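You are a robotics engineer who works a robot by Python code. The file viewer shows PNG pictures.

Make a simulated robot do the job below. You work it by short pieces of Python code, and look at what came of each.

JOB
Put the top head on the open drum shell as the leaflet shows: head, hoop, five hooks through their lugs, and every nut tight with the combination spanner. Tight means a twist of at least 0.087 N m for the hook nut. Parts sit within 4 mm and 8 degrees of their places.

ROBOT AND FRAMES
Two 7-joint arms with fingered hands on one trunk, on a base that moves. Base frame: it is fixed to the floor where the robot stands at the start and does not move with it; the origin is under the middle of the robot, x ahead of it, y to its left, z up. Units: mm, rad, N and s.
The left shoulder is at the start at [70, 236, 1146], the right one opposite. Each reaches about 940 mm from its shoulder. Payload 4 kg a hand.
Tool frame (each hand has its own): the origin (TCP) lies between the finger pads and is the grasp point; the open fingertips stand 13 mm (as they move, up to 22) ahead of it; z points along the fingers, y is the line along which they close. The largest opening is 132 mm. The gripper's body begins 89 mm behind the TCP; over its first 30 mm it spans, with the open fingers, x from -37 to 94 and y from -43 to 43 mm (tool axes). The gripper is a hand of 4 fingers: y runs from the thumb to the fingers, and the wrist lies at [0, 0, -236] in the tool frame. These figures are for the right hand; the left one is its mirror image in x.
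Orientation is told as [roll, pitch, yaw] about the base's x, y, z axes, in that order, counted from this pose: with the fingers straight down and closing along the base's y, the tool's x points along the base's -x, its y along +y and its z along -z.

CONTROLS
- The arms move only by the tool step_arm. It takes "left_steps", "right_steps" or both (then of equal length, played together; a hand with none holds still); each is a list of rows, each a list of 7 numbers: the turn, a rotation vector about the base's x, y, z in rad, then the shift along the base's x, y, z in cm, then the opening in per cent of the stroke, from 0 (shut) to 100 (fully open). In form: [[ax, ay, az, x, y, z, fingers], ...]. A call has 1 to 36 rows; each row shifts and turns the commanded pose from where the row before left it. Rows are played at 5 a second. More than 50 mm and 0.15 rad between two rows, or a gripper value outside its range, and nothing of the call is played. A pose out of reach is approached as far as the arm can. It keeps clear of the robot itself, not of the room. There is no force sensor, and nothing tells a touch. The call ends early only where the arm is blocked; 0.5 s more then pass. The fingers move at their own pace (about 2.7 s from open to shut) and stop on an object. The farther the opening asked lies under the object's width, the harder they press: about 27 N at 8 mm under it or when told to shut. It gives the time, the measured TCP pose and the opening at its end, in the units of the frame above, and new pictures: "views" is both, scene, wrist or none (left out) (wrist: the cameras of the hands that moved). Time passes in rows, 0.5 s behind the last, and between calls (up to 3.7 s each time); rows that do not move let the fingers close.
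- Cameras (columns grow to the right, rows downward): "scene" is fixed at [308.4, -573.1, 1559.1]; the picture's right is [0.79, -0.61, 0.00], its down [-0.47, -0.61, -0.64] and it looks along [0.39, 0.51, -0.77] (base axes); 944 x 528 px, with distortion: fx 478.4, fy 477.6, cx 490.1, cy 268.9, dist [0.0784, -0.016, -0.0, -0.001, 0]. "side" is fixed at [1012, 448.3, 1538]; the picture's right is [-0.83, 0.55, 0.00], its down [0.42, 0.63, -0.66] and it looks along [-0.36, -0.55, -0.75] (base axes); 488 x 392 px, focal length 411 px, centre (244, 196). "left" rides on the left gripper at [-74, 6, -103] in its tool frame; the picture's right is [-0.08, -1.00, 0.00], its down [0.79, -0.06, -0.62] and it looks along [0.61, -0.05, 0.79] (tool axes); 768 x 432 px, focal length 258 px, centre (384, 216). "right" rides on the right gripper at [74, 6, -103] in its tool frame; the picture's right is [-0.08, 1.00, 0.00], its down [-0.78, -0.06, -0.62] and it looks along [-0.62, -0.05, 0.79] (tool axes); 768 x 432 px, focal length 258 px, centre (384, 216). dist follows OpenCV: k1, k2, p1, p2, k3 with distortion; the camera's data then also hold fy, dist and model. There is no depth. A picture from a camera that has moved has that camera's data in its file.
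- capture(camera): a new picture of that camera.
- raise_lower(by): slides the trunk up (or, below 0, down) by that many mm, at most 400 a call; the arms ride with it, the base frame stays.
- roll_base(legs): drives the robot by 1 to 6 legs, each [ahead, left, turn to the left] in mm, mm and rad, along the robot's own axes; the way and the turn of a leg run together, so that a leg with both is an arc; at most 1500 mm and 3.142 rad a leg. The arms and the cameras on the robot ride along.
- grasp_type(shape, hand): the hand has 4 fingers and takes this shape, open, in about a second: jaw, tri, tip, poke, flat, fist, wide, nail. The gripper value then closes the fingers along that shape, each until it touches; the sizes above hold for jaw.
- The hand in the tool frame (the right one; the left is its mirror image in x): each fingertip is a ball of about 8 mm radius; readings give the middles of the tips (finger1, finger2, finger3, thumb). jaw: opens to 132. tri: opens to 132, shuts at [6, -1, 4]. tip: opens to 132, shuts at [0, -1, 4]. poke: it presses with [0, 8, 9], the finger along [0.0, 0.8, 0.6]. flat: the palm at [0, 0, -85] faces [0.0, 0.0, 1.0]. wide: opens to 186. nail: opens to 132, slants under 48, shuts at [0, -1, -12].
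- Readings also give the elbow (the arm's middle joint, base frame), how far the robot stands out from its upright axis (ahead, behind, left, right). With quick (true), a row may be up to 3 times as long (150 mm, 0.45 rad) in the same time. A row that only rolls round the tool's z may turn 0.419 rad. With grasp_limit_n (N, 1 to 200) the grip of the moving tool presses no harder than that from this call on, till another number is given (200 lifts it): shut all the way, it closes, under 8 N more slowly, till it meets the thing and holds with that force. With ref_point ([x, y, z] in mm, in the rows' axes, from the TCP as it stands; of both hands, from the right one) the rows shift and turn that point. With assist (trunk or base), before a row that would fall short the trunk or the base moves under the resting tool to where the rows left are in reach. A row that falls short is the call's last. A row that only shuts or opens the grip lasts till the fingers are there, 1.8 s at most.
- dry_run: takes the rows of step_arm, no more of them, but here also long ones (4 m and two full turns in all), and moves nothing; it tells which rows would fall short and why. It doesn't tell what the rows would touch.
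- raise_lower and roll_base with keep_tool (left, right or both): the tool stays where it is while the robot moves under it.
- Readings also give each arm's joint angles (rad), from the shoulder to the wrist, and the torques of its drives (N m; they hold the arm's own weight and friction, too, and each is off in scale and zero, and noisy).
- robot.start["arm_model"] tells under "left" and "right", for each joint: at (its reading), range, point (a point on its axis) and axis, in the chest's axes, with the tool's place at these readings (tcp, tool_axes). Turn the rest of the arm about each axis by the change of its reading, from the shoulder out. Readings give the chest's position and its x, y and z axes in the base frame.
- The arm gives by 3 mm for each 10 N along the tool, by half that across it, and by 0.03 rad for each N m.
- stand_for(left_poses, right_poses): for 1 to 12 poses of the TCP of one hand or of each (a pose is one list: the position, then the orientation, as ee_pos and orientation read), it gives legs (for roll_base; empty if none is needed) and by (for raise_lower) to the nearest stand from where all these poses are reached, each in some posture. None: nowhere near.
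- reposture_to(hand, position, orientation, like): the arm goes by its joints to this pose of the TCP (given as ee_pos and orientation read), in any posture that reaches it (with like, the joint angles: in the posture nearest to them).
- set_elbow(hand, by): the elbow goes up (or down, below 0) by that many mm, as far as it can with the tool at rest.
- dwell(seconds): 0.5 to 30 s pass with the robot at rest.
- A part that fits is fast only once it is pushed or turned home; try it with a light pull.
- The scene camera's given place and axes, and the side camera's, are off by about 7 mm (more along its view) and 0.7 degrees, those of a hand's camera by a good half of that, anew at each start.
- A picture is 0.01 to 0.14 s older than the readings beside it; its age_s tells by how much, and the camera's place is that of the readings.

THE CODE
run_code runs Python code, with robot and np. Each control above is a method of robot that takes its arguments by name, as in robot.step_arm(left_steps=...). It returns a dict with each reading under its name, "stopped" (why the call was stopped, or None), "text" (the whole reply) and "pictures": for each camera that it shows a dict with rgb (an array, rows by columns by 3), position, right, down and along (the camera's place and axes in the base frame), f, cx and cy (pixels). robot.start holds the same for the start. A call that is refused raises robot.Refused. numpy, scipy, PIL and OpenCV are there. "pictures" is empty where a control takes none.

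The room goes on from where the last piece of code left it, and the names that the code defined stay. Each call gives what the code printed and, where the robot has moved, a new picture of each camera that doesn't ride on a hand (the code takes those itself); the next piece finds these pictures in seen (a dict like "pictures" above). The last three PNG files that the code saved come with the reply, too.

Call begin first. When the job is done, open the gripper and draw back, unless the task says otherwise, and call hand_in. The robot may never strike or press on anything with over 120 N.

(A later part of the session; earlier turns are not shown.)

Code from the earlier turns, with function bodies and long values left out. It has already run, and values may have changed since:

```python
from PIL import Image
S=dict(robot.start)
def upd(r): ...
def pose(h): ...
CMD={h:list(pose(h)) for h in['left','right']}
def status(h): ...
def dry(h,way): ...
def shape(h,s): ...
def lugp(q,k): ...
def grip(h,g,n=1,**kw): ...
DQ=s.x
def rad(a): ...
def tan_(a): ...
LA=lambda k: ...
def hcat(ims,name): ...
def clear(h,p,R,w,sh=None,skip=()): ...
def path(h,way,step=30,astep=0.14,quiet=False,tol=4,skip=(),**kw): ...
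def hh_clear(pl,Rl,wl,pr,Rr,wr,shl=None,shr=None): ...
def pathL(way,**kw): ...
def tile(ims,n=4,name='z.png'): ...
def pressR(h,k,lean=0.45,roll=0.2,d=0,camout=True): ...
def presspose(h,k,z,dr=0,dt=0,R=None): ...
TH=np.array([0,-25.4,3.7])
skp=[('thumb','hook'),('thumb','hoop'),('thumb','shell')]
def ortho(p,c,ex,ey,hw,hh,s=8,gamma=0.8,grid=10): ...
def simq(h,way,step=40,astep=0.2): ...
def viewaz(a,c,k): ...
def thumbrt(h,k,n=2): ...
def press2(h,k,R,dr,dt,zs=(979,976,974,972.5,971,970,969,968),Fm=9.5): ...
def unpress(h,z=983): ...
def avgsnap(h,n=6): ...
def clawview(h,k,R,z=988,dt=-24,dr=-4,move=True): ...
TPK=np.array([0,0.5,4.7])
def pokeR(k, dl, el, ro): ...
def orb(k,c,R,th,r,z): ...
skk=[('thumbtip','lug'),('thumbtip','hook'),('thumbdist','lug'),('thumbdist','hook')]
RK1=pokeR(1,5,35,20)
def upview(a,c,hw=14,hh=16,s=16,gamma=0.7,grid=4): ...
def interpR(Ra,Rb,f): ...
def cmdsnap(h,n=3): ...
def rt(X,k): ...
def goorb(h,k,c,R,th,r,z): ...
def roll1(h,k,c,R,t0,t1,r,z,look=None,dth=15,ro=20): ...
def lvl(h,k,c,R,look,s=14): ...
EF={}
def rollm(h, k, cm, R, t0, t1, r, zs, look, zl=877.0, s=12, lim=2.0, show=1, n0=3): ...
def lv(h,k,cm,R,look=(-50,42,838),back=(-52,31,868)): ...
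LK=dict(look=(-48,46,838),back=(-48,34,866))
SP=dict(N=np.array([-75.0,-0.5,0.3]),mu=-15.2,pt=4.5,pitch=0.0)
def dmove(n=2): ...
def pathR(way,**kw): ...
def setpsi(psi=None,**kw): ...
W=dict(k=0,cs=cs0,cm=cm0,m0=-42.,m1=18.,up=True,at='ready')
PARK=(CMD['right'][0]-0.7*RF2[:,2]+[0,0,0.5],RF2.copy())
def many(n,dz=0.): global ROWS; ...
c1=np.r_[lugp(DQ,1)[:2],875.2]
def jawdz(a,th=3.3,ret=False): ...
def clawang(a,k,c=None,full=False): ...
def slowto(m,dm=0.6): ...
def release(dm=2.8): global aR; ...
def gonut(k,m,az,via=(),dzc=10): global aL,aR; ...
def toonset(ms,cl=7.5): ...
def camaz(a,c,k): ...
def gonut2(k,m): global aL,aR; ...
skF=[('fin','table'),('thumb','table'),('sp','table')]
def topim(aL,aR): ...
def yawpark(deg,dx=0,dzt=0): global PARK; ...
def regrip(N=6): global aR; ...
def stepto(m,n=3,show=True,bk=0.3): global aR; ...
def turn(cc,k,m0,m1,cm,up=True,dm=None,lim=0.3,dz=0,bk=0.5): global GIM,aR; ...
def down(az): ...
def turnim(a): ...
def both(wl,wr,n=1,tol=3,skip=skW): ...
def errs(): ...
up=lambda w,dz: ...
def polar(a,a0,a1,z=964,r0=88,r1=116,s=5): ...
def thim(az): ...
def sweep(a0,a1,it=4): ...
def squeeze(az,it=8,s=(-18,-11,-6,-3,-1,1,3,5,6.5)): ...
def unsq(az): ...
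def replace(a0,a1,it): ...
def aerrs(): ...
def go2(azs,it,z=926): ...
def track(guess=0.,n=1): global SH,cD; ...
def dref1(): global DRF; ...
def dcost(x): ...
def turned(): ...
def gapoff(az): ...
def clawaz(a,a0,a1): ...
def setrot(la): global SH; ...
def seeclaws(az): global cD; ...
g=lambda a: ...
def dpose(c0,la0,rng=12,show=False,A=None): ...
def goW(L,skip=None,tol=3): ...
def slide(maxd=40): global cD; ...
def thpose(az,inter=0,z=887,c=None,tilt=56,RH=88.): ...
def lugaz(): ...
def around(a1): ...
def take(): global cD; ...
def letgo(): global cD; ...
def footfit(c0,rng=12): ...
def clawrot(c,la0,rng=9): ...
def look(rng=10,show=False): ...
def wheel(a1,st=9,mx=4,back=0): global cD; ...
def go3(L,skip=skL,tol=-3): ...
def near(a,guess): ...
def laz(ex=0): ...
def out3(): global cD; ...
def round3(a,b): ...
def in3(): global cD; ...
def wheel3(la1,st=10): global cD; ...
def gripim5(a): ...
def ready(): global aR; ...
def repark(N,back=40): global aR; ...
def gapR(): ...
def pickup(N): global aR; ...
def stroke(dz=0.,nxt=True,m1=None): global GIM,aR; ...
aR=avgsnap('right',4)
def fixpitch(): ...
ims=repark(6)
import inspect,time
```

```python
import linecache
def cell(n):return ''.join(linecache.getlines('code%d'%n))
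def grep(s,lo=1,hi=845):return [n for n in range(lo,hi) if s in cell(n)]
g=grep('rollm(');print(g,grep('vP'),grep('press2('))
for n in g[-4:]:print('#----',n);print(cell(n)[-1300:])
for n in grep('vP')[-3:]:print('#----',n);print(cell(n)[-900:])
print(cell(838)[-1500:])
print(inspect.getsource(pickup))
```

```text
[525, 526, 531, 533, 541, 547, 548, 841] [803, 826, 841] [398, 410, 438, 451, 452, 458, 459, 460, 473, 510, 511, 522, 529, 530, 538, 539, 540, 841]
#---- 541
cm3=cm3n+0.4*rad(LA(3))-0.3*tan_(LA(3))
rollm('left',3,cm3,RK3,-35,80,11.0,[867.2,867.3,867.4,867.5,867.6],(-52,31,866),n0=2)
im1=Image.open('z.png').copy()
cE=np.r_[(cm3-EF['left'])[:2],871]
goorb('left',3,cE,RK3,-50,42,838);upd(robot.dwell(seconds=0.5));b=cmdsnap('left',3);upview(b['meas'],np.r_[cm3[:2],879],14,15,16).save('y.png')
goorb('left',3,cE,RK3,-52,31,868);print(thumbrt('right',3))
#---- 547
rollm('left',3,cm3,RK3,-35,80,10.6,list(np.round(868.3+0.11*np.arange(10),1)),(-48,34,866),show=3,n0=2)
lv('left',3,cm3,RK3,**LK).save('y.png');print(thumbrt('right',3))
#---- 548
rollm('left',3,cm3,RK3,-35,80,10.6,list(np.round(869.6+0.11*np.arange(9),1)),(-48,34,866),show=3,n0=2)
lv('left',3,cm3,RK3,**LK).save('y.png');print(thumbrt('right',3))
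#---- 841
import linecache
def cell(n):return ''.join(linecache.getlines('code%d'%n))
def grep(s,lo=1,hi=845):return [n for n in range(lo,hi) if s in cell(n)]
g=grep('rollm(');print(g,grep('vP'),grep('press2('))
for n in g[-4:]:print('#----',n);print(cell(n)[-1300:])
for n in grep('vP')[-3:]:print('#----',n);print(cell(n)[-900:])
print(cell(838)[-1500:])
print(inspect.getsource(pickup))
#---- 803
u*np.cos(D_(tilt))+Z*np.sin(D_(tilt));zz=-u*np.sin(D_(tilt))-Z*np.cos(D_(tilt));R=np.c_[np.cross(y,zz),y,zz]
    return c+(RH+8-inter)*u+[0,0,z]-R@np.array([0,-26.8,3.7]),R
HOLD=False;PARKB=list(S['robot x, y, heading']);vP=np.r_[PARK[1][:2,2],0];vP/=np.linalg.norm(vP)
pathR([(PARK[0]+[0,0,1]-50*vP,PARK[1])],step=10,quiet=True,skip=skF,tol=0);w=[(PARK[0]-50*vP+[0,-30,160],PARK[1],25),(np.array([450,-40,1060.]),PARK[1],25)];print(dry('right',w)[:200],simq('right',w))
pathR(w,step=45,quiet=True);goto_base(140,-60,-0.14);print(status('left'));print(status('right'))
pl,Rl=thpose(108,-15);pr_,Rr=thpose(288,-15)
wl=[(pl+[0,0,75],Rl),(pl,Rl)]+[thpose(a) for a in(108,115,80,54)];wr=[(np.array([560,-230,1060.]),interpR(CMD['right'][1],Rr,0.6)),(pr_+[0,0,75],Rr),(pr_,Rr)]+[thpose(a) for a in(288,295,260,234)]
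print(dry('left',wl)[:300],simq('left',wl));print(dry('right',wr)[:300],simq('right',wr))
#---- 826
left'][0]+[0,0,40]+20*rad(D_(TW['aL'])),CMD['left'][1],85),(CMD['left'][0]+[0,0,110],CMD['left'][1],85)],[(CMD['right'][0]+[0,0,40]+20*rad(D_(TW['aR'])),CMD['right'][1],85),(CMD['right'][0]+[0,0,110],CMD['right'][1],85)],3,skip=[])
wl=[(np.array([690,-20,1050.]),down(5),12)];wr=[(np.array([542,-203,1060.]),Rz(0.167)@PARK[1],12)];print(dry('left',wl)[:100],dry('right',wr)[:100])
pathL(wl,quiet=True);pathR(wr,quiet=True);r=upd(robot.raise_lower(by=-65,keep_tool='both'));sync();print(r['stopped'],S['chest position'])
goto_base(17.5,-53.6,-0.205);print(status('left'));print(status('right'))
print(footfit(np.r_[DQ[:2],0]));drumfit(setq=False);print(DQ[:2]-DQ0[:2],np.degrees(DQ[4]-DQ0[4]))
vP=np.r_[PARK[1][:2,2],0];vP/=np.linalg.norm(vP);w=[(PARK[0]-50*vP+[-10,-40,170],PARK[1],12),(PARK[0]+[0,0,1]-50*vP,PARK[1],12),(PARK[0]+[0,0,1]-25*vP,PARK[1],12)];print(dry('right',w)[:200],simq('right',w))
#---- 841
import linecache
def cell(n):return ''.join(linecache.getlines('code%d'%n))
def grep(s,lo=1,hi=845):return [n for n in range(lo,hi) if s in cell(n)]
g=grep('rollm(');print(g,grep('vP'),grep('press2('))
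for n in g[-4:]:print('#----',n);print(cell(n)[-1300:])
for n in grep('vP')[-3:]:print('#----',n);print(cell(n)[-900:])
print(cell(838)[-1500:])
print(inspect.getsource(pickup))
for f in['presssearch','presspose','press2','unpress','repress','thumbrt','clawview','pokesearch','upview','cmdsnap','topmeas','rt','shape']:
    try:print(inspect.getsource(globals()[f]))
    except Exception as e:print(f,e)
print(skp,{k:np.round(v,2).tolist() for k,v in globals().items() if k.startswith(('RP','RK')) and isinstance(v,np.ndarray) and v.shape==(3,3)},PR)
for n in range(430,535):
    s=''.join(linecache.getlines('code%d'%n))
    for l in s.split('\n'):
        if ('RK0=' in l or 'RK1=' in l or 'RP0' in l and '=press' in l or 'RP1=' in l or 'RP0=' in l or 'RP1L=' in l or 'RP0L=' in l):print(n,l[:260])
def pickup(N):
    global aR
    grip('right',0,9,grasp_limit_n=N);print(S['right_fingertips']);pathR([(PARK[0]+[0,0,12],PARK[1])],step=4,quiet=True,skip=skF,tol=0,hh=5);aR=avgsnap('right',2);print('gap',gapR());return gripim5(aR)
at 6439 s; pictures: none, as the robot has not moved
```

```python
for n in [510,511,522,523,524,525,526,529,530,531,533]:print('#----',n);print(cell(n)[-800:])
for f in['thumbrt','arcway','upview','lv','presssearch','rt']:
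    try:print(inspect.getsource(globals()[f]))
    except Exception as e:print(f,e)
print(skp,skk,EF,LK,DQ,np.degrees([LA(0),LA(1)]),lugp(DQ,0),lugp(DQ,1))
```

```text
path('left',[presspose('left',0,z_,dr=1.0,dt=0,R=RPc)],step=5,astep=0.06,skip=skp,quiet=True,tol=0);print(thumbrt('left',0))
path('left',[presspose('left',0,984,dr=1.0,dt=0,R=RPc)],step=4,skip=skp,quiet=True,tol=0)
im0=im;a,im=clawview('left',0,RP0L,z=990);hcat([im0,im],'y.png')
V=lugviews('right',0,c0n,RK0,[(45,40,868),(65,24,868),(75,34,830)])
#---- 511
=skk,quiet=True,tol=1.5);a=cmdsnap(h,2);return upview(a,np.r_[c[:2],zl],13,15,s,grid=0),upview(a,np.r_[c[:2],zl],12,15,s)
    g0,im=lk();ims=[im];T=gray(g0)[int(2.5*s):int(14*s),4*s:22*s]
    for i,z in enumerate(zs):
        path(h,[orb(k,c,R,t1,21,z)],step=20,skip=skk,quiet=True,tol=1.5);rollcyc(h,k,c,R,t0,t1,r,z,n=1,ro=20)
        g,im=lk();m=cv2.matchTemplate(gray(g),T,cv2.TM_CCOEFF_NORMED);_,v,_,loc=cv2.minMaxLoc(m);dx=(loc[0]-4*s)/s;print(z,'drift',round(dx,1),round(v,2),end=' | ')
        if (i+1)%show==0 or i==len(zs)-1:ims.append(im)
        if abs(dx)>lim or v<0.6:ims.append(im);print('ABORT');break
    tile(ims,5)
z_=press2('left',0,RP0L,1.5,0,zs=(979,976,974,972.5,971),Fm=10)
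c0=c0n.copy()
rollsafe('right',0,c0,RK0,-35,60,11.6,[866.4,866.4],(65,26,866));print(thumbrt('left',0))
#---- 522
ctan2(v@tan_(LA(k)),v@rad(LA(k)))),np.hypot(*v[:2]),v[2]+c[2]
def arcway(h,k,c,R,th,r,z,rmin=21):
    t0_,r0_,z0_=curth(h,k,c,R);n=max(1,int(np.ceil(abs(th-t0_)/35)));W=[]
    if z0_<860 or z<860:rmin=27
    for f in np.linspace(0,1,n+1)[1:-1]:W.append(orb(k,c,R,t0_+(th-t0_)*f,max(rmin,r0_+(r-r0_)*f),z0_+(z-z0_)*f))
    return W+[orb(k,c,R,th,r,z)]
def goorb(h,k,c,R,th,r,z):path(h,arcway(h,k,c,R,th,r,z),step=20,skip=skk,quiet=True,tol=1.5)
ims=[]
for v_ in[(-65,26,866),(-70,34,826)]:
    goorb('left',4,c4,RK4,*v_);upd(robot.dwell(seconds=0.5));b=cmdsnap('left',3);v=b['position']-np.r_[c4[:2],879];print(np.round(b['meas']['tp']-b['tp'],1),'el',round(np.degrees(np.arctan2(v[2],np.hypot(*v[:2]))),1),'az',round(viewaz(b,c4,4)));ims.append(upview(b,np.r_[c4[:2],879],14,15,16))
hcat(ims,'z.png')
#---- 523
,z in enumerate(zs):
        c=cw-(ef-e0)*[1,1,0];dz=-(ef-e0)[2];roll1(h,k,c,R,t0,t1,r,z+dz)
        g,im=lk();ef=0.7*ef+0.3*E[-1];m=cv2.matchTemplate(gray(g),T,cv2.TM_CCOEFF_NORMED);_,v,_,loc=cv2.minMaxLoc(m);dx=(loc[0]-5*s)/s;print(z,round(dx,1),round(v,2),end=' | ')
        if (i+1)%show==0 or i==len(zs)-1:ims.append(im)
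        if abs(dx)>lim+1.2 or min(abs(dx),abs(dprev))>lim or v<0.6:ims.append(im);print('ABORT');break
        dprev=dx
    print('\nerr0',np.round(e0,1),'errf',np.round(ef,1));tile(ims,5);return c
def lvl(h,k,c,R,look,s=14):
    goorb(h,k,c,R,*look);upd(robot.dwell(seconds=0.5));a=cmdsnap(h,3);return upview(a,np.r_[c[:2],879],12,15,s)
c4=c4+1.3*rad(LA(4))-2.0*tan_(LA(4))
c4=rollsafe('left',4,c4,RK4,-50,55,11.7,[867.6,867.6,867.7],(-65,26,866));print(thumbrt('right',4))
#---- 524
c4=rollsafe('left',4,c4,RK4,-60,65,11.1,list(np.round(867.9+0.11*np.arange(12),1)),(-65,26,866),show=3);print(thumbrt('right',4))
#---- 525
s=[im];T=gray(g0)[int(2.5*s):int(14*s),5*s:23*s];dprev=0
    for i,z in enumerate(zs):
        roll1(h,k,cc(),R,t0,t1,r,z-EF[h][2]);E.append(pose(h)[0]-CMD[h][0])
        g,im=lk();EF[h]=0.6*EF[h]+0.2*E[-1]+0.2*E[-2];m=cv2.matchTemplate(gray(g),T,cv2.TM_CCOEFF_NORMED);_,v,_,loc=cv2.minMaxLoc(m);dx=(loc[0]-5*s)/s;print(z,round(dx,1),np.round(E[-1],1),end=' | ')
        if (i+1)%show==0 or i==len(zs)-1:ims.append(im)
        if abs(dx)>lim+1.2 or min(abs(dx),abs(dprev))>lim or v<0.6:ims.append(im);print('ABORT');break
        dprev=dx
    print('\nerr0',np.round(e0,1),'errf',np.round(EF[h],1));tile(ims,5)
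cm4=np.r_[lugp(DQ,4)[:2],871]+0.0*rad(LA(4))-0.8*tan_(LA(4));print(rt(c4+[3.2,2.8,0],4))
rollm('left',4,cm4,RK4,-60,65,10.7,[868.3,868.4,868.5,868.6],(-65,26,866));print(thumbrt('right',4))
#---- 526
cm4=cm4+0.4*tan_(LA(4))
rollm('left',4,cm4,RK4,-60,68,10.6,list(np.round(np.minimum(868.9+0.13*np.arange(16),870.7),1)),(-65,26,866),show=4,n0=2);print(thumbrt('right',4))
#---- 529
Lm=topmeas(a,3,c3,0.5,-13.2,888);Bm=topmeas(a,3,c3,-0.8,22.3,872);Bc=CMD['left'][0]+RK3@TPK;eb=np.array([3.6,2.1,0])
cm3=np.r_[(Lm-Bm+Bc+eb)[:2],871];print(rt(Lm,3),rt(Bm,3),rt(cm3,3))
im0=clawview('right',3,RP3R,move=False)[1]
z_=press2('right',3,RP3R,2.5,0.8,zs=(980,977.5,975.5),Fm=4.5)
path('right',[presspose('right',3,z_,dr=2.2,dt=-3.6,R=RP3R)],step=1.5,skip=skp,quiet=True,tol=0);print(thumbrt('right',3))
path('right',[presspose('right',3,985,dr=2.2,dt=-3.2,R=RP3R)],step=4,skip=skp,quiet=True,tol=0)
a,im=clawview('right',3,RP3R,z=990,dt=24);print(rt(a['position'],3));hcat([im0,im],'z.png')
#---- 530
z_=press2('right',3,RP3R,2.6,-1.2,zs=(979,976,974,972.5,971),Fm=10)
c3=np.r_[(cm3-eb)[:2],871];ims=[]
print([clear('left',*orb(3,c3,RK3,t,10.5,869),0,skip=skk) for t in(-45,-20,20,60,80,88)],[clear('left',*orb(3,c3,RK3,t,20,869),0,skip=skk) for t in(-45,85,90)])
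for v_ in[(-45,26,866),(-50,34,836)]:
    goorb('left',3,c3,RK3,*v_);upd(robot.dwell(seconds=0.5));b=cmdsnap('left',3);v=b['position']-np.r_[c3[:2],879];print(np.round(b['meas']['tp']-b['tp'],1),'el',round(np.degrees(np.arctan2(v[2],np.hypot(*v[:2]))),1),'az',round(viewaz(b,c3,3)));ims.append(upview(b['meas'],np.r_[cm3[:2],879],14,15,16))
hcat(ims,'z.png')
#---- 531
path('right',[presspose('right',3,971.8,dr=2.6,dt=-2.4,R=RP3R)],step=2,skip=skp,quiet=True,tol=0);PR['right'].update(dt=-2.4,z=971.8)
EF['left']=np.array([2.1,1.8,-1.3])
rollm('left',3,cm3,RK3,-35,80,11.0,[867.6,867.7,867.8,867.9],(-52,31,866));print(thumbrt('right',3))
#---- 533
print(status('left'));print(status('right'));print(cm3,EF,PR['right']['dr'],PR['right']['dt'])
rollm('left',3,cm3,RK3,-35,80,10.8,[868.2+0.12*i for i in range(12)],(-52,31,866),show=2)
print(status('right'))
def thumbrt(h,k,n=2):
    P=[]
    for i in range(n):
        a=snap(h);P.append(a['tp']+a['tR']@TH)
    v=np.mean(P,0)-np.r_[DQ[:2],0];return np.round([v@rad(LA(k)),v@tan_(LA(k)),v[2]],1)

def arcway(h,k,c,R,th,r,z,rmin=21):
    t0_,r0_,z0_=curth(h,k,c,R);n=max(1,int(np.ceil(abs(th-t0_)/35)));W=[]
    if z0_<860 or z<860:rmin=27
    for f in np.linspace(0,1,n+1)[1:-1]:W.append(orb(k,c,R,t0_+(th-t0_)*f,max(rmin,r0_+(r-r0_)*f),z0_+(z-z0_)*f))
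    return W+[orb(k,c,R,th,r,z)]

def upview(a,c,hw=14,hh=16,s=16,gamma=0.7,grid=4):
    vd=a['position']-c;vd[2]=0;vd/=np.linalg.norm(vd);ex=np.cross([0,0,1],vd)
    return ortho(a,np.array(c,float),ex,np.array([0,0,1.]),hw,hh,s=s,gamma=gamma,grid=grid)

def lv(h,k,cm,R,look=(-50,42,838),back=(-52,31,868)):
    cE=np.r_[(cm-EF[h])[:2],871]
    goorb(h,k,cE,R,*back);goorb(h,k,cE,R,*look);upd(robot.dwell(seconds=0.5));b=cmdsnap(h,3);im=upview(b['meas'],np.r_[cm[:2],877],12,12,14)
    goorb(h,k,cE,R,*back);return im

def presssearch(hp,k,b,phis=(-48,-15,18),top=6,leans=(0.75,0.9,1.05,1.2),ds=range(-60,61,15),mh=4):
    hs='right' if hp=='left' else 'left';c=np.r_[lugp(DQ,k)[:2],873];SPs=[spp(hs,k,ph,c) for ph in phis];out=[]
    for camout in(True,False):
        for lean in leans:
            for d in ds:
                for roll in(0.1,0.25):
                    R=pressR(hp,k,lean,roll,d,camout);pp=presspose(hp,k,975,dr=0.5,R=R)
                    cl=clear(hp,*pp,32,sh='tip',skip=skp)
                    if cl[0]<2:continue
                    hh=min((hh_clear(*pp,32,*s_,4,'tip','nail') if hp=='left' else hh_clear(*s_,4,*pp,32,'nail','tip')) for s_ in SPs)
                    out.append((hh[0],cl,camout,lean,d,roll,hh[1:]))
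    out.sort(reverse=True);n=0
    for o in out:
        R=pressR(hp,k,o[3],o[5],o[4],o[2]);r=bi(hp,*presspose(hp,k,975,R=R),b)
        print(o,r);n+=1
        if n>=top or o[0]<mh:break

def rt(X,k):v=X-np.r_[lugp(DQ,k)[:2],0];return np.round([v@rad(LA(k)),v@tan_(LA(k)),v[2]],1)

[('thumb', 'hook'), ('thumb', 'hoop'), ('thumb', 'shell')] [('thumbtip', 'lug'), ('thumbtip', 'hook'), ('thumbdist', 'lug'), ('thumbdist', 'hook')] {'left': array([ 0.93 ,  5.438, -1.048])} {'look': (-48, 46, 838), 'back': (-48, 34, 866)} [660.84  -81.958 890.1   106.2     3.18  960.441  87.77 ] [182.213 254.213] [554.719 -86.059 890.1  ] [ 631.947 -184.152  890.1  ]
at 6439 s; pictures: none, as the robot has not moved
```

```python
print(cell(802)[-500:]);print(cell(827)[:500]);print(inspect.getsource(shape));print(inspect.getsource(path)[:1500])
grip('right',11,2);HOLD=False;vP=np.r_[PARK[1][:2,2],0];vP/=np.linalg.norm(vP)
pathR([(PARK[0]+[0,0,1]-50*vP,PARK[1])],step=10,quiet=True,skip=skF,tol=0)
RK0=pokeR(0,0,35,12);c0=np.r_[lugp(DQ,0)[:2],871];RP0L=pressR('left',0,.45,.1,15,True)
pathR([(PARK[0]-50*vP+[-10,-40,150],PARK[1],12)],step=45,quiet=True)
w=[orb(0,c0,RK0,0,50,880)+(0,)]+[orb(0,c0,RK0,t,r,z)+(0,) for t,r,z in((0,25,868),(-60,20,868),(-60,11,868),(0,11,868),(65,11,868),(65,26,866),(70,34,826))]
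print(dry('right',w)[:400],simq('right',w));print(np.round(w[0][0]),np.round(RK0,2))
wl=[presspose('left',0,z,R=RP0L)+(25,) for z in(1010,985,970)];print(dry('left',wl)[:300],simq('left',wl));print(np.round(wl[0][0]),np.round(CMD['left'][0]))
print(status('left'));print(status('right'))
```

```text
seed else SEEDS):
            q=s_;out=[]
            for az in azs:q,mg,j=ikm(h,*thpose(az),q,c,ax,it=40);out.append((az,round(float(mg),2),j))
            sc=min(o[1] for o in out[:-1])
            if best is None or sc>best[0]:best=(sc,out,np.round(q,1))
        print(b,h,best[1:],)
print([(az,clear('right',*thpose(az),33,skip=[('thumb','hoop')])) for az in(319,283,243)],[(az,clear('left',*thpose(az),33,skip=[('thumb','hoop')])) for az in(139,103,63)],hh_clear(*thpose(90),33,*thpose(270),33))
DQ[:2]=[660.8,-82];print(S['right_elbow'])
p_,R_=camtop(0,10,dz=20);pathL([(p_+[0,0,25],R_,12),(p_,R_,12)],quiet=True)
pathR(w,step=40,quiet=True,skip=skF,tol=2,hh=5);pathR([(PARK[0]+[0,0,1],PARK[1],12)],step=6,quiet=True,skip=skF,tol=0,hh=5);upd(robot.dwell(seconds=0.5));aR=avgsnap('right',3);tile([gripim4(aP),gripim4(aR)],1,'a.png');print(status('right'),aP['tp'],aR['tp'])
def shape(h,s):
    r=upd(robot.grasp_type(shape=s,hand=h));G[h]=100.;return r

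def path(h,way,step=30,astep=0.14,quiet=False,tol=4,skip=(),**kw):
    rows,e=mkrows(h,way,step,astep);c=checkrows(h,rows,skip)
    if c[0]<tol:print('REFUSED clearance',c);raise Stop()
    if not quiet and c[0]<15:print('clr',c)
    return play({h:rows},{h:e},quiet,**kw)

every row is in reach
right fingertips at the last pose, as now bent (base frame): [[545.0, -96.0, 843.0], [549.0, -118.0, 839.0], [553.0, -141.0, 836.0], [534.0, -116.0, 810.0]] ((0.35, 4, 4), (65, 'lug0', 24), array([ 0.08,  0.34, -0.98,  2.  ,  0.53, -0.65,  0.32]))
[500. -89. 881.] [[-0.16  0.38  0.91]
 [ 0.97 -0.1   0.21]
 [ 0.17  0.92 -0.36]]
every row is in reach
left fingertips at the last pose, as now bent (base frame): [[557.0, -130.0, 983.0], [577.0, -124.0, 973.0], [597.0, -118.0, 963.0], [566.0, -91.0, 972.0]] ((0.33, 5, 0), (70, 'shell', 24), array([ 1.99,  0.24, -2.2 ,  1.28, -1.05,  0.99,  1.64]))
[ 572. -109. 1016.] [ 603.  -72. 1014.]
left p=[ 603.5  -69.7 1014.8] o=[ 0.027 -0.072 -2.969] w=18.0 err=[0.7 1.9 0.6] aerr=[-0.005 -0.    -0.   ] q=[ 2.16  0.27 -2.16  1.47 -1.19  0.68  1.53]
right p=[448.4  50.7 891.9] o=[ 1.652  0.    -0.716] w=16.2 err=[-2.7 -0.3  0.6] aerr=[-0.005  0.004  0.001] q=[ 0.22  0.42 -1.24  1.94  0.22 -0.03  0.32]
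at 6443 s; pictures: scene, side
```

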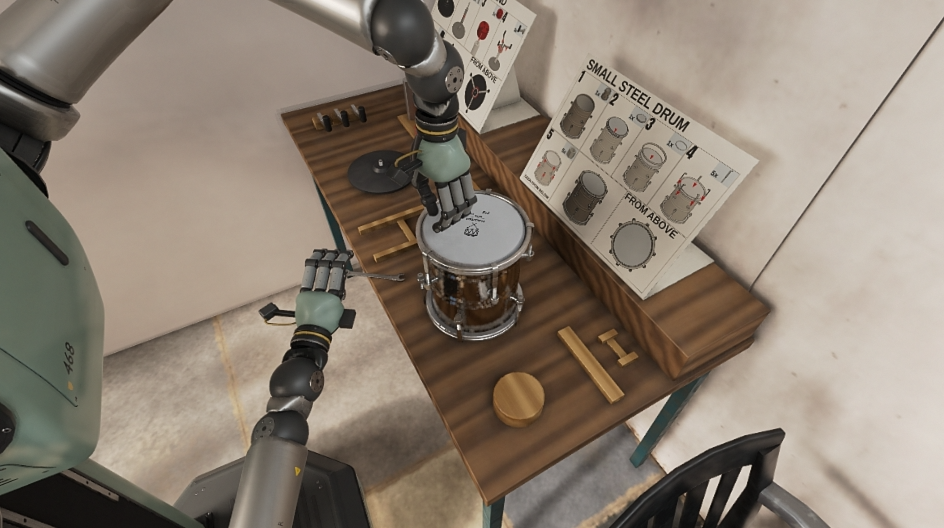

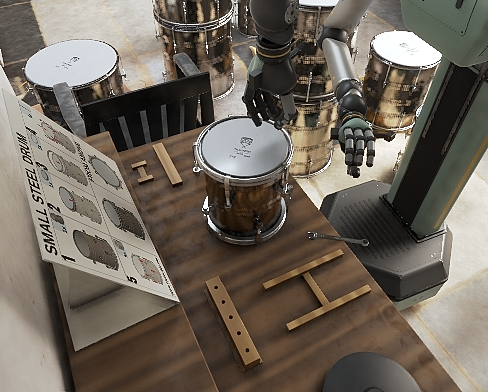

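```python
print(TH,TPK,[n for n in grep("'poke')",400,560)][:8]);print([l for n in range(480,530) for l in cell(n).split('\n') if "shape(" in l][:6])
pathL([presspose('left',0,1015,R=RP0L)+(25,)],quiet=True)
shape('left','tip');grip('left',32,8,grasp_limit_n=200);print(S['left_fingertips'],S.get('left_gripper_opening'))
pathR([(np.array([450,-70,890.]),RK0,12)],quiet=True)
shape('right','poke');grip('right',0,8,grasp_limit_n=200);print(S['right_fingertips'])
print(status('left'));print(status('right'))
```

```text
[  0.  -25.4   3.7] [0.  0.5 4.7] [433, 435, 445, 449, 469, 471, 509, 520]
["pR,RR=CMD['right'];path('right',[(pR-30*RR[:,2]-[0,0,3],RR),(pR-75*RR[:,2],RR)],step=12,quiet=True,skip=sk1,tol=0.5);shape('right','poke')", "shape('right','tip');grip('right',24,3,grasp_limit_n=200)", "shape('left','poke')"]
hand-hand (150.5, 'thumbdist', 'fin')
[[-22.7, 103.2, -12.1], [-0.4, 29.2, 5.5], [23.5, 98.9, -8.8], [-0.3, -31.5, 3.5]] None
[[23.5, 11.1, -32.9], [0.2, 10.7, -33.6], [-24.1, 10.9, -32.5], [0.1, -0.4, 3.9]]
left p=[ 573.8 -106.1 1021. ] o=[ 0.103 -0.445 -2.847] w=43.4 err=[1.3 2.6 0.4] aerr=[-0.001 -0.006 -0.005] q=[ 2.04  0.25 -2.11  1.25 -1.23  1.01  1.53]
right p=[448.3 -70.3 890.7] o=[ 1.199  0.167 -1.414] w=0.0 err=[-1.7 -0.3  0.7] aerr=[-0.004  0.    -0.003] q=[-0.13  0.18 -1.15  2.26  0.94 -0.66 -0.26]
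at 6454 s; pictures: scene, side
```

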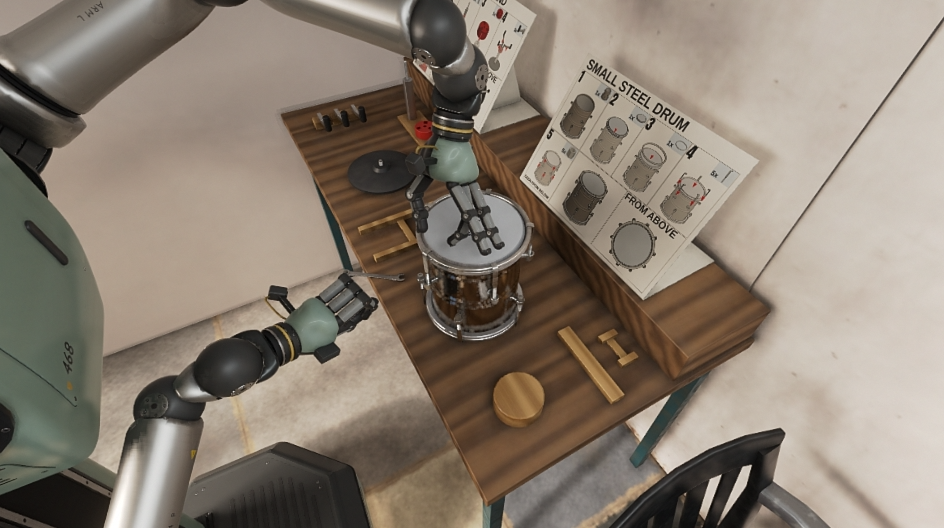

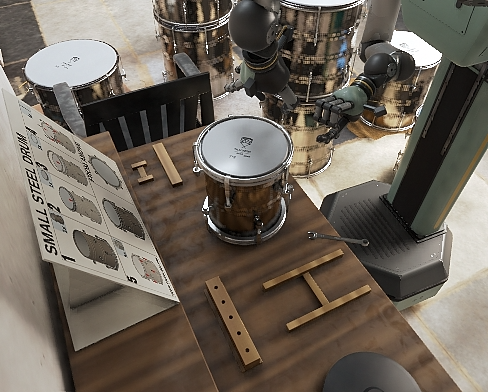

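```python
grip('left',24,3,grasp_limit_n=200);print(S['left_fingertips'][3])
a,imc=clawview('left',0,RP0L,z=990);print(clawang(a,0))
cm0=np.r_[W['cm'][:2],871];print(rt(cm0,0))
pathR([orb(0,cm0,RK0,0,50,872)],quiet=True,skip=skk);ims=[imc]
for v_ in[(0,28,866),(65,26,866),(70,34,830)]:
    goorb('right',0,cm0,RK0,*v_);upd(robot.dwell(seconds=0.5));b=cmdsnap('right',3);v=b['position']-np.r_[cm0[:2],879];print(np.round(b['meas']['tp']-b['tp'],1),'el',round(np.degrees(np.arctan2(v[2],np.hypot(*v[:2]))),1),'az',round(viewaz(b,cm0,0)));ims.append(upview(b['meas'],np.r_[cm0[:2],879],14,15,16))
goorb('right',0,cm0,RK0,65,28,866)
hcat(ims,'a.png')
```

```text
[0.9, -24.3, 2.3]
(12.25, -0.3, 12.0)
[ -0.   -0.5 871. ]
[-1.  -0.7 -1.5] el 16.1 az -21
[-1.1  0.1  0.9] el 19.1 az -13
[-0.4  0.5 -0.1] el 2.5 az -9
at 6464 s; pictures: scene, side, a.png
```

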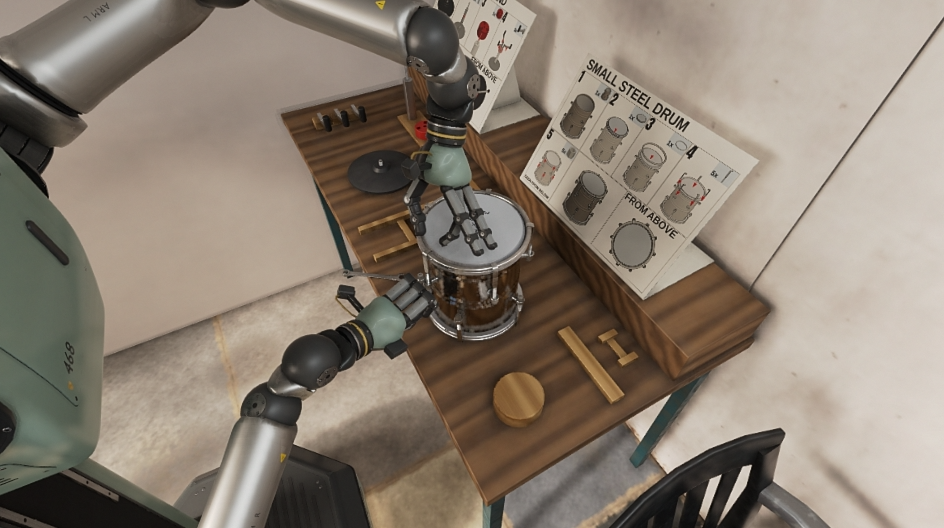

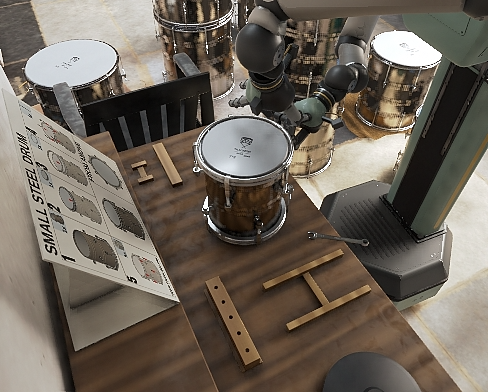

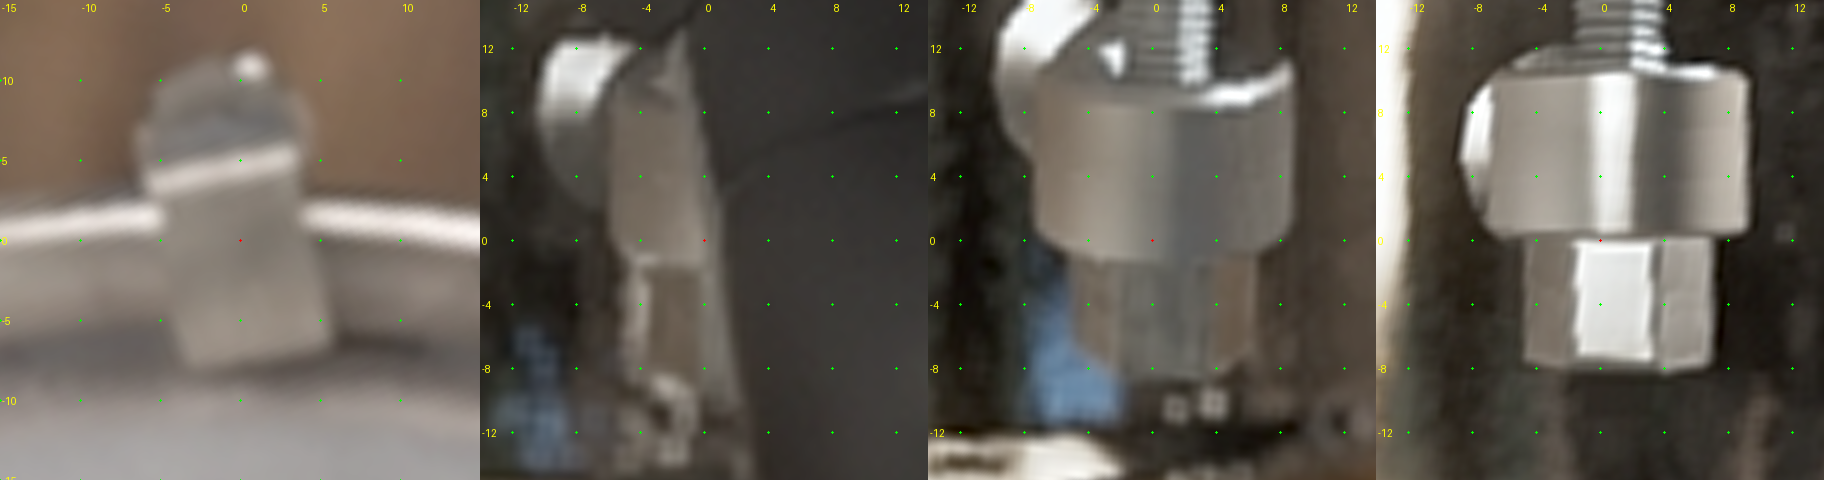

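```python
cm0=np.r_[W['cm'][:2],871]+0.7*tan_(LA(0));EF['right']=np.array([-1.,0,0.3])
def cE(h,cm):return np.r_[(cm-EF[h])[:2],871]
def claw(k,n=3):
    a=avgsnap('left',n);X=np.r_[DQ[:2],963]+98.4*rad(LA(k));return clawang(a,k),ortho(a,X,-tan_(LA(k)),rad(LA(k)),15,15,s=9,grid=5,gamma=0.7)
ims=[]
for i,(r_,da) in enumerate([(12.2,10),(11.6,10),(11.4,14),(11.2,14),(11.0,16)]):
    roll1('right',0,cE('right',cm0),RK0,da/2,-da/2,r_,870.-EF['right'][2],dth=5);c_,im=claw(0);ims.append(im);print(r_,da,c_,np.round(pose('right')[0]-CMD['right'][0],1))
    if c_[0]<3.5 or abs(c_[1])>2.5:break
ims.append(lvl('right',0,cE('right',cm0),RK0,(65,26,866),s=9));hcat(ims,'a.png')
```

```text
12.2 10 (6.5, -0.7, 9.0) [0.  0.9 0.3]
11.6 10 (6.75, -1.1, 7.25) [-2.2  0.7 -0.2]
11.4 14 (6.75, -1.1, 6.25) [-1.7 -0.1 -0.7]
11.2 14 (4.75, -1.5, 3.5) [-3.3  1.7 -0.2]
11.0 16 (5.0, -1.7, 3.5) [-2.3  0.5 -0.5]
at 6474 s; pictures: scene, side, a.png
```

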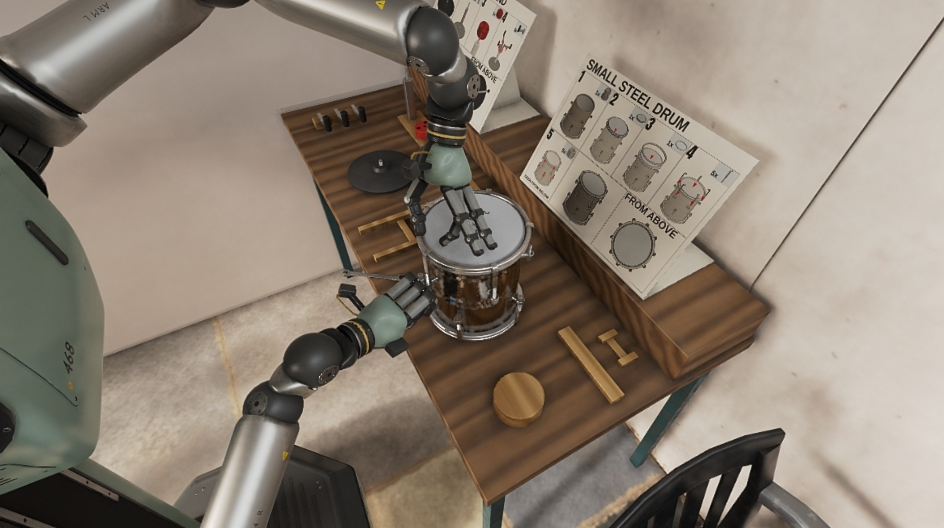

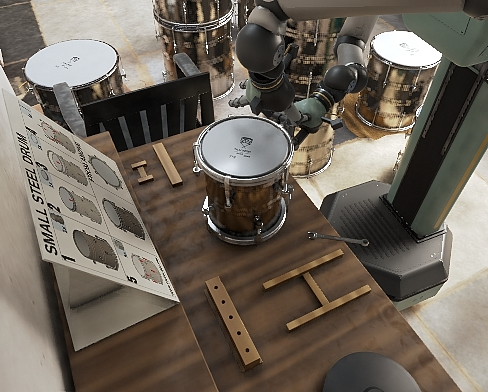

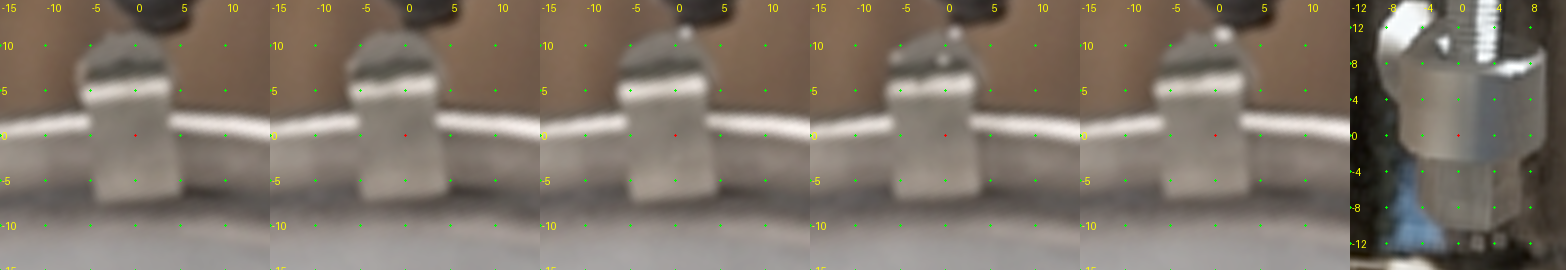

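```python
z_=press2('left',0,RP0L,1.5,1.0,zs=(979,976,974,972.5,971),Fm=10)
rollm('right',0,cm0,RK0,-55,62,11.0,[869.8,870.2,870.5,870.7,870.7,870.7],(65,26,866),show=1,n0=2);print(thumbrt('left',0))
```

```text
hover [ 98.6   0.1 983.6]
979 [1.2 0.  0.2] [ 98.7   0.7 979.8]
976 [ 2.1 -0.7  1.3] [ 99.    0.9 978.4]
974 [1.1 1.3 6.1] [ 98.    0.9 978.7]
972.5 [1.8 1.4 9.5] [ 99.1   0.6 978.4]
971 [ 1.6  2.6 12.4] [ 99.    0.7 978.2]
Traceback (most recent call last):
  File "code847", line 1, in <module>
    z_=press2('left',0,RP0L,1.5,1.0,zs=(979,976,974,972.5,971),Fm=10)
  File "code398", line 12, in press2
    PR[h]=dict(k=k,R=R,dr=dr,dt=dt,z=z);return z
    ~~^^^
IndexError: only integers, slices (`:`), ellipsis (`...`), numpy.newaxis (`None`) and integer or boolean arrays are valid indices
at 6479 s; pictures: scene, side
```

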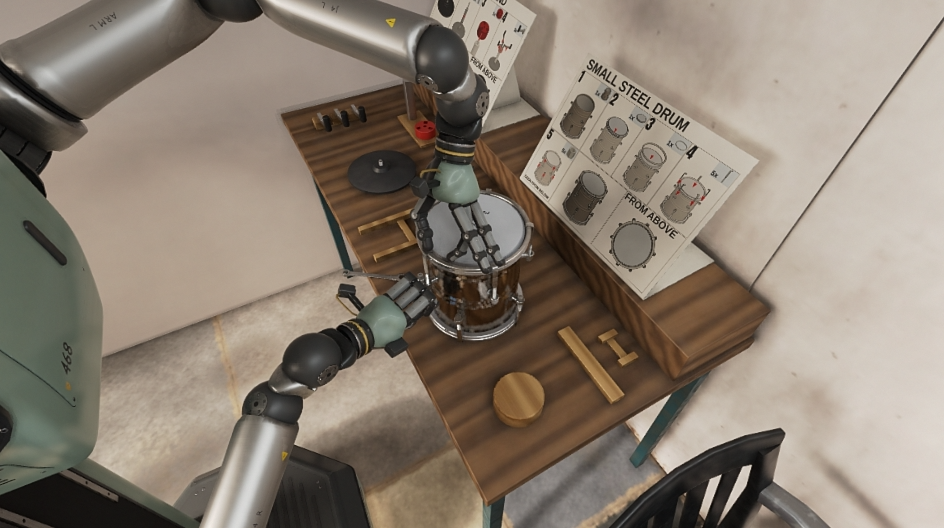

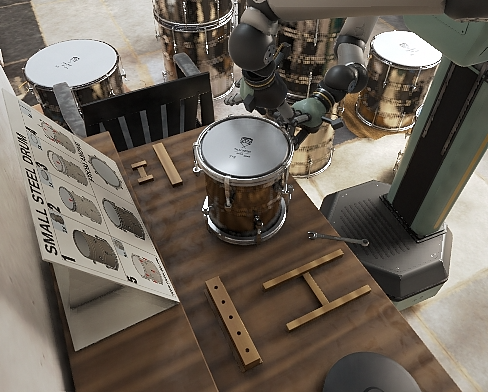

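```python
PRS={}
for f in('press2','unpress','repress'):exec(inspect.getsource(globals()[f]).replace('PR[h]','PRS[h]'),globals())
PRS['left']=dict(k=0,R=RP0L,dr=1.5,dt=1.0,z=971);EF['right']=np.array([-1.5,0.4,0.])
rollm('right',0,cm0,RK0,-55,62,11.0,[869.8,870.2,870.5,870.7,870.7,870.7],(65,26,866),show=1,n0=2);print(thumbrt('left',0))
```

```text
869.8 -0.6 [-1.6  2.   1.7] | 870.2 -0.5 [-1.1  1.9  0.9] | 870.5 -0.6 [-1.6  2.1  0.6] | 870.7 -0.2 [-1.8  1.4  1.6] | 870.7 -0.5 [-1.5  1.3  0.2] | 870.7 -1.1 [-1.4  2.1  1.2] | 
err0 [-1.1  2.   0.4] errf [-1.8  1.2  0.7]
[ 99.1   0.9 977.8]
at 6504 s; pictures: scene, side, z.png
```

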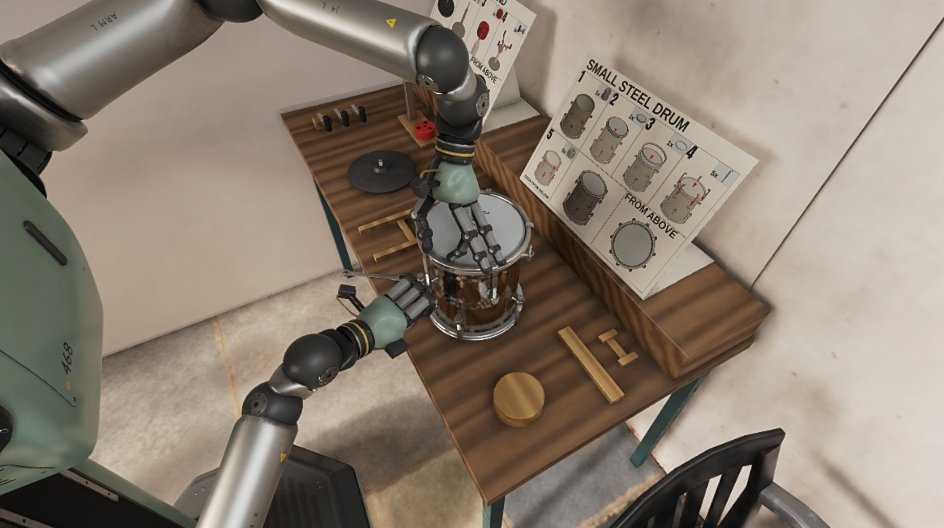

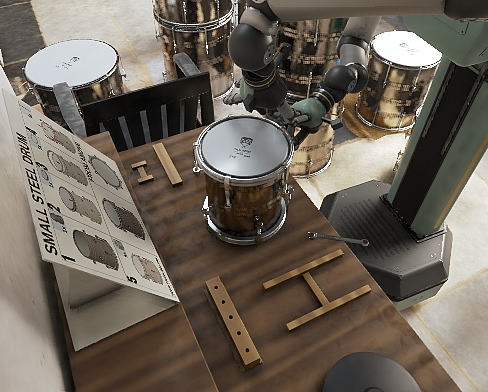

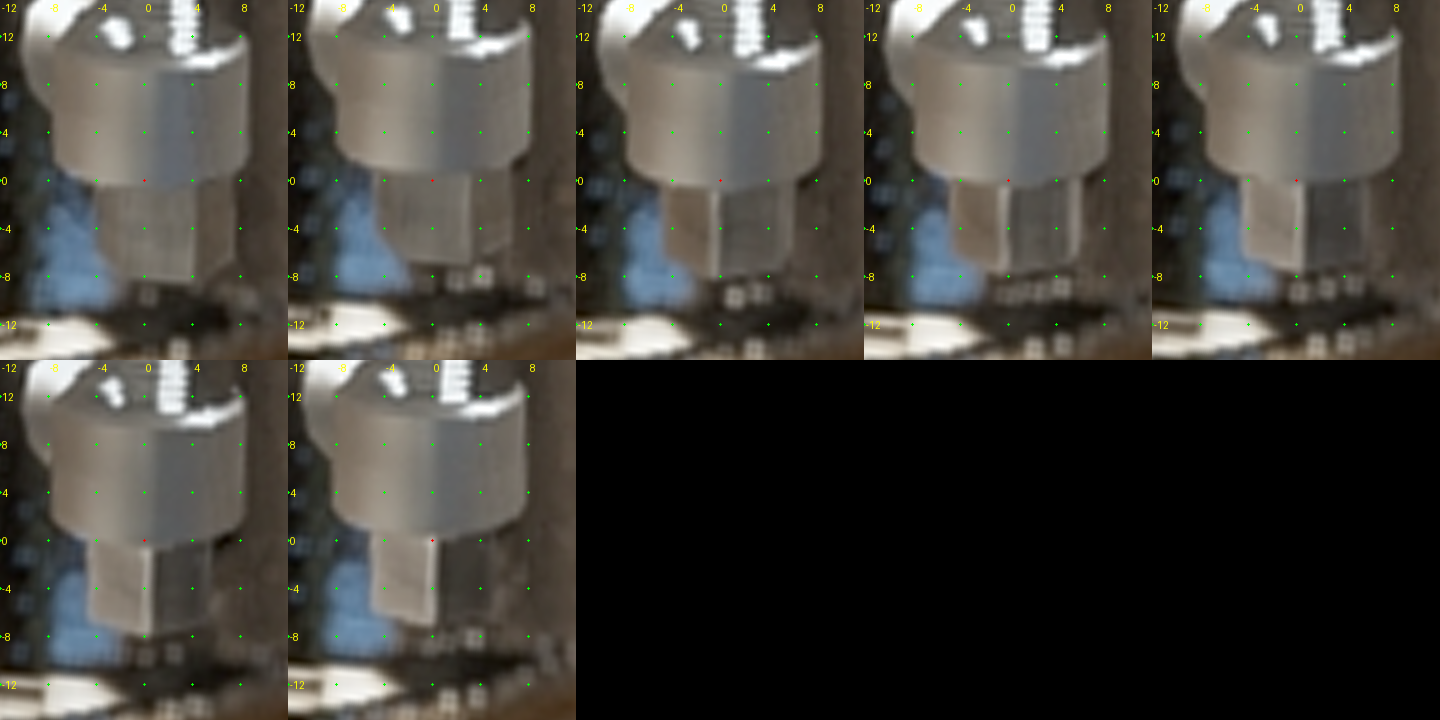

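```python
rollm('right',0,cm0,RK0,-55,62,10.4,[870.7]*5,(65,26,866),show=1,n0=2);print(thumbrt('left',0));im1=Image.open('z.png').copy()
imv=lv('right',0,cm0,RK0,look=(70,34,830),back=(65,28,866))
unpress('left'); a,imc=clawview('left',0,RP0L,z=990); print(clawang(a,0)); hcat([imv,imc],'a.png')
```

```text
870.7 4.1 [-1.7  1.9  2.2] | ABORT

err0 [-1.6  1.4 -0.2] errf [-1.8  1.3  0.6]
[ 99.6   1.1 973. ]
(4.0, -5.8, -1.25)
at 6515 s; pictures: scene, side, z.png, a.png
```

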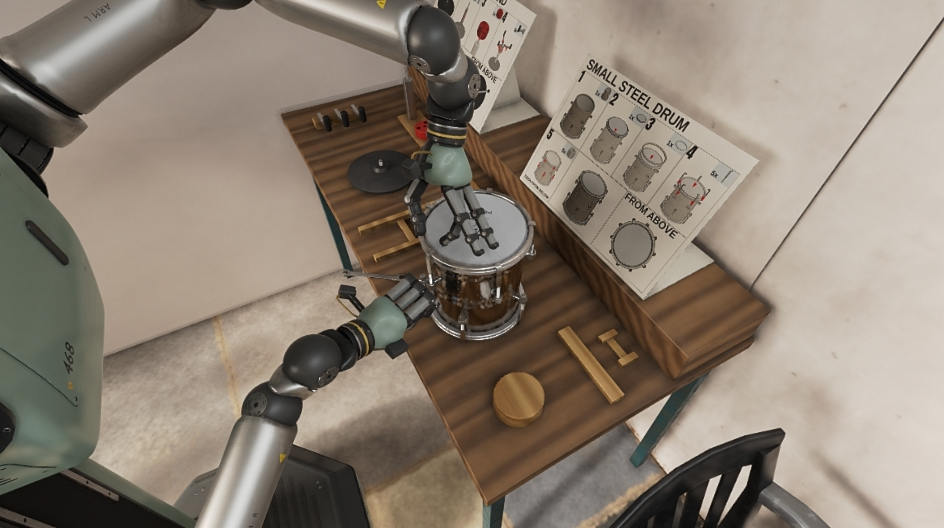

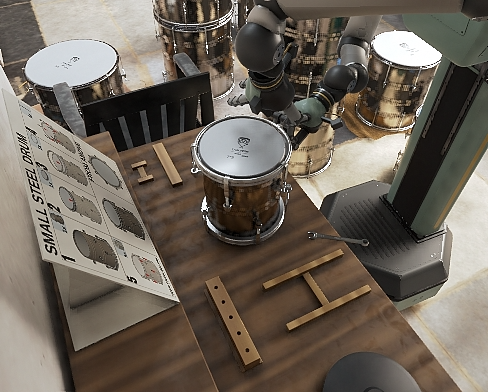

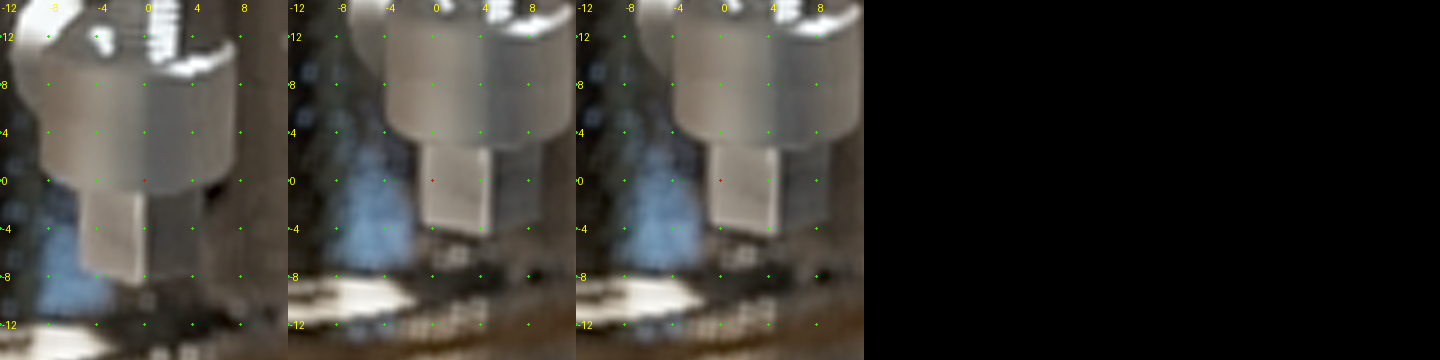

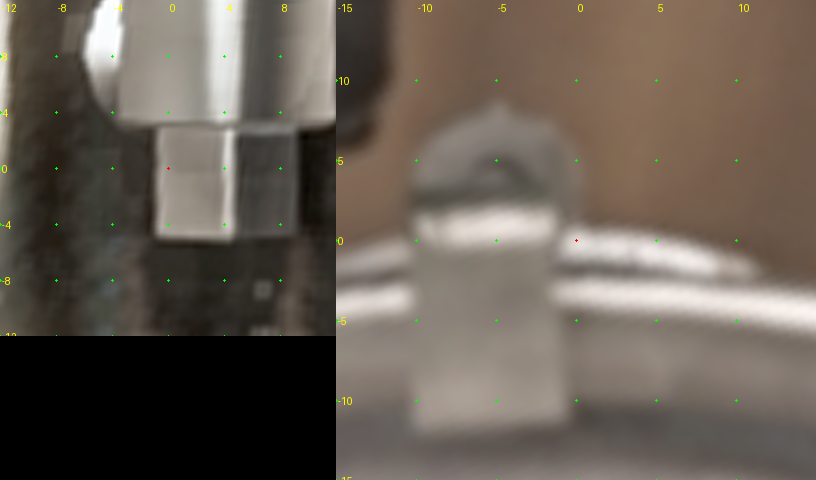

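```python
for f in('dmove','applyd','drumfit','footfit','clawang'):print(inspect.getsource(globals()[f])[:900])
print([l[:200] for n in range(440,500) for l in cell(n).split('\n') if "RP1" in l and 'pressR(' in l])
goorb('right',0,cE('right',cm0),RK0,30,45,868);pathR([orb(0,cm0,RK0,20,75,875)],quiet=True)
print(dmove(2),footfit(np.r_[DQ[:2],0]))
c1=np.r_[lugp(DQ,1)[:2],871];RK1=pokeR(1,5,35,20)
for R_,nm in((RK1,'a'),(pokeR(1,-10,35,20),'b'),(pokeR(1,-25,35,15),'c')):
    w=[(np.array([520,-200,885.]),interpR(RK0,R_,0.5),0),orb(1,c1,R_,0,50,875)+(0,)]+[orb(1,c1,R_,t,r,z)+(0,) for t,r,z in((-55,20,870),(-55,11,870),(0,11,870),(62,11,870),(65,26,866),(70,34,830))]
    print(nm,dry('right',w)[:60],simq('right',w),[clear('right',*p[:2],0,sh='poke',skip=skk) for p in w[2:]])
for d in(15,-15,-40):
    R_=pressR('left',1,.45,.1,d,True);wl=[presspose('left',1,z,R=R_)+(24,) for z in(1010,985,970)];print(d,dry('left',wl)[:60],simq('left',wl),clear('left',*wl[2][:2],32,sh='tip',skip=skp),hh_clear(*wl[2][:2],32,*orb(1,c1,RK1,0,11,870),0,'tip','poke'))
```

```text
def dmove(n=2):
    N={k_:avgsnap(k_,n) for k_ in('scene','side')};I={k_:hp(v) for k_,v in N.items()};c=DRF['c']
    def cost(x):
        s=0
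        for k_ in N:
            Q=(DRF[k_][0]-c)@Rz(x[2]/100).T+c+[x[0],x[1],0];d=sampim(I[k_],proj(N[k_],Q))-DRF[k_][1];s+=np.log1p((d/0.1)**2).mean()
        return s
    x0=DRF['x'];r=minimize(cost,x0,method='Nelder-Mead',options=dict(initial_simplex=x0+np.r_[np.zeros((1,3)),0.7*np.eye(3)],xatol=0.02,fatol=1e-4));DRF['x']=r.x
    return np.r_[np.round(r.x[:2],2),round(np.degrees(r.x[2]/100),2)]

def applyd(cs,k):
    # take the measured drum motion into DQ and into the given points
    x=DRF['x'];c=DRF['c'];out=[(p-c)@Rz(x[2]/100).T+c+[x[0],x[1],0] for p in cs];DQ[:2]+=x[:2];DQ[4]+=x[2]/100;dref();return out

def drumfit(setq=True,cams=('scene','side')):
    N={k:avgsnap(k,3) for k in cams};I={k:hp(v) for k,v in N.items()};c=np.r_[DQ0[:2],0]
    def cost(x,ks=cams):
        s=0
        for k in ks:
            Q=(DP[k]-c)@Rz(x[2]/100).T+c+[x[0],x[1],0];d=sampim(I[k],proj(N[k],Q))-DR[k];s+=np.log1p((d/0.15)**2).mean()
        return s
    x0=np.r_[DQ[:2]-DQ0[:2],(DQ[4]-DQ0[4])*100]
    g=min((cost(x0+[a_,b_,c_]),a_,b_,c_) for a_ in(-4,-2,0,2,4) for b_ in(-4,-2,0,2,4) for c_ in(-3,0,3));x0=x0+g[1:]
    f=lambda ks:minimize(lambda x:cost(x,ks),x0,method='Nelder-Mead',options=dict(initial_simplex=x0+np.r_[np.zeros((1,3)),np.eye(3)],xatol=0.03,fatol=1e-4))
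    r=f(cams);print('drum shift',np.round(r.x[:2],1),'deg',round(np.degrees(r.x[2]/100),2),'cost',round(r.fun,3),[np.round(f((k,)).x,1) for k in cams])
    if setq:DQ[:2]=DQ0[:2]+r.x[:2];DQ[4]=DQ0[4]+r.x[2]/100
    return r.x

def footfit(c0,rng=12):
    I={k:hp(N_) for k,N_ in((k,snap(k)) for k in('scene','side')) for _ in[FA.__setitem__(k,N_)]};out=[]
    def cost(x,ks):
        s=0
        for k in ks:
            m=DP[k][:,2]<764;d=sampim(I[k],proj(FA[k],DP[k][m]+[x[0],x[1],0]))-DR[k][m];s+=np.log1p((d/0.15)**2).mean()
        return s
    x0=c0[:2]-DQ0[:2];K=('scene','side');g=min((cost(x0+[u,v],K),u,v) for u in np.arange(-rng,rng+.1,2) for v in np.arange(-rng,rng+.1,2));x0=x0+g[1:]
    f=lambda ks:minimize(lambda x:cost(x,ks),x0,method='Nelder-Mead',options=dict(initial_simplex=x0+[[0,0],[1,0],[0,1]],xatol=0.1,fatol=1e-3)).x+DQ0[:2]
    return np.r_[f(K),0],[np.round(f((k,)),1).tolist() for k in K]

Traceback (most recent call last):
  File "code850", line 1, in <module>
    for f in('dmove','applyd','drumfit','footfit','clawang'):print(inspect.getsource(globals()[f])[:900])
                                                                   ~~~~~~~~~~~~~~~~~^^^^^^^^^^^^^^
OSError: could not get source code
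at 6515 s; pictures: none, as the robot has not moved
```

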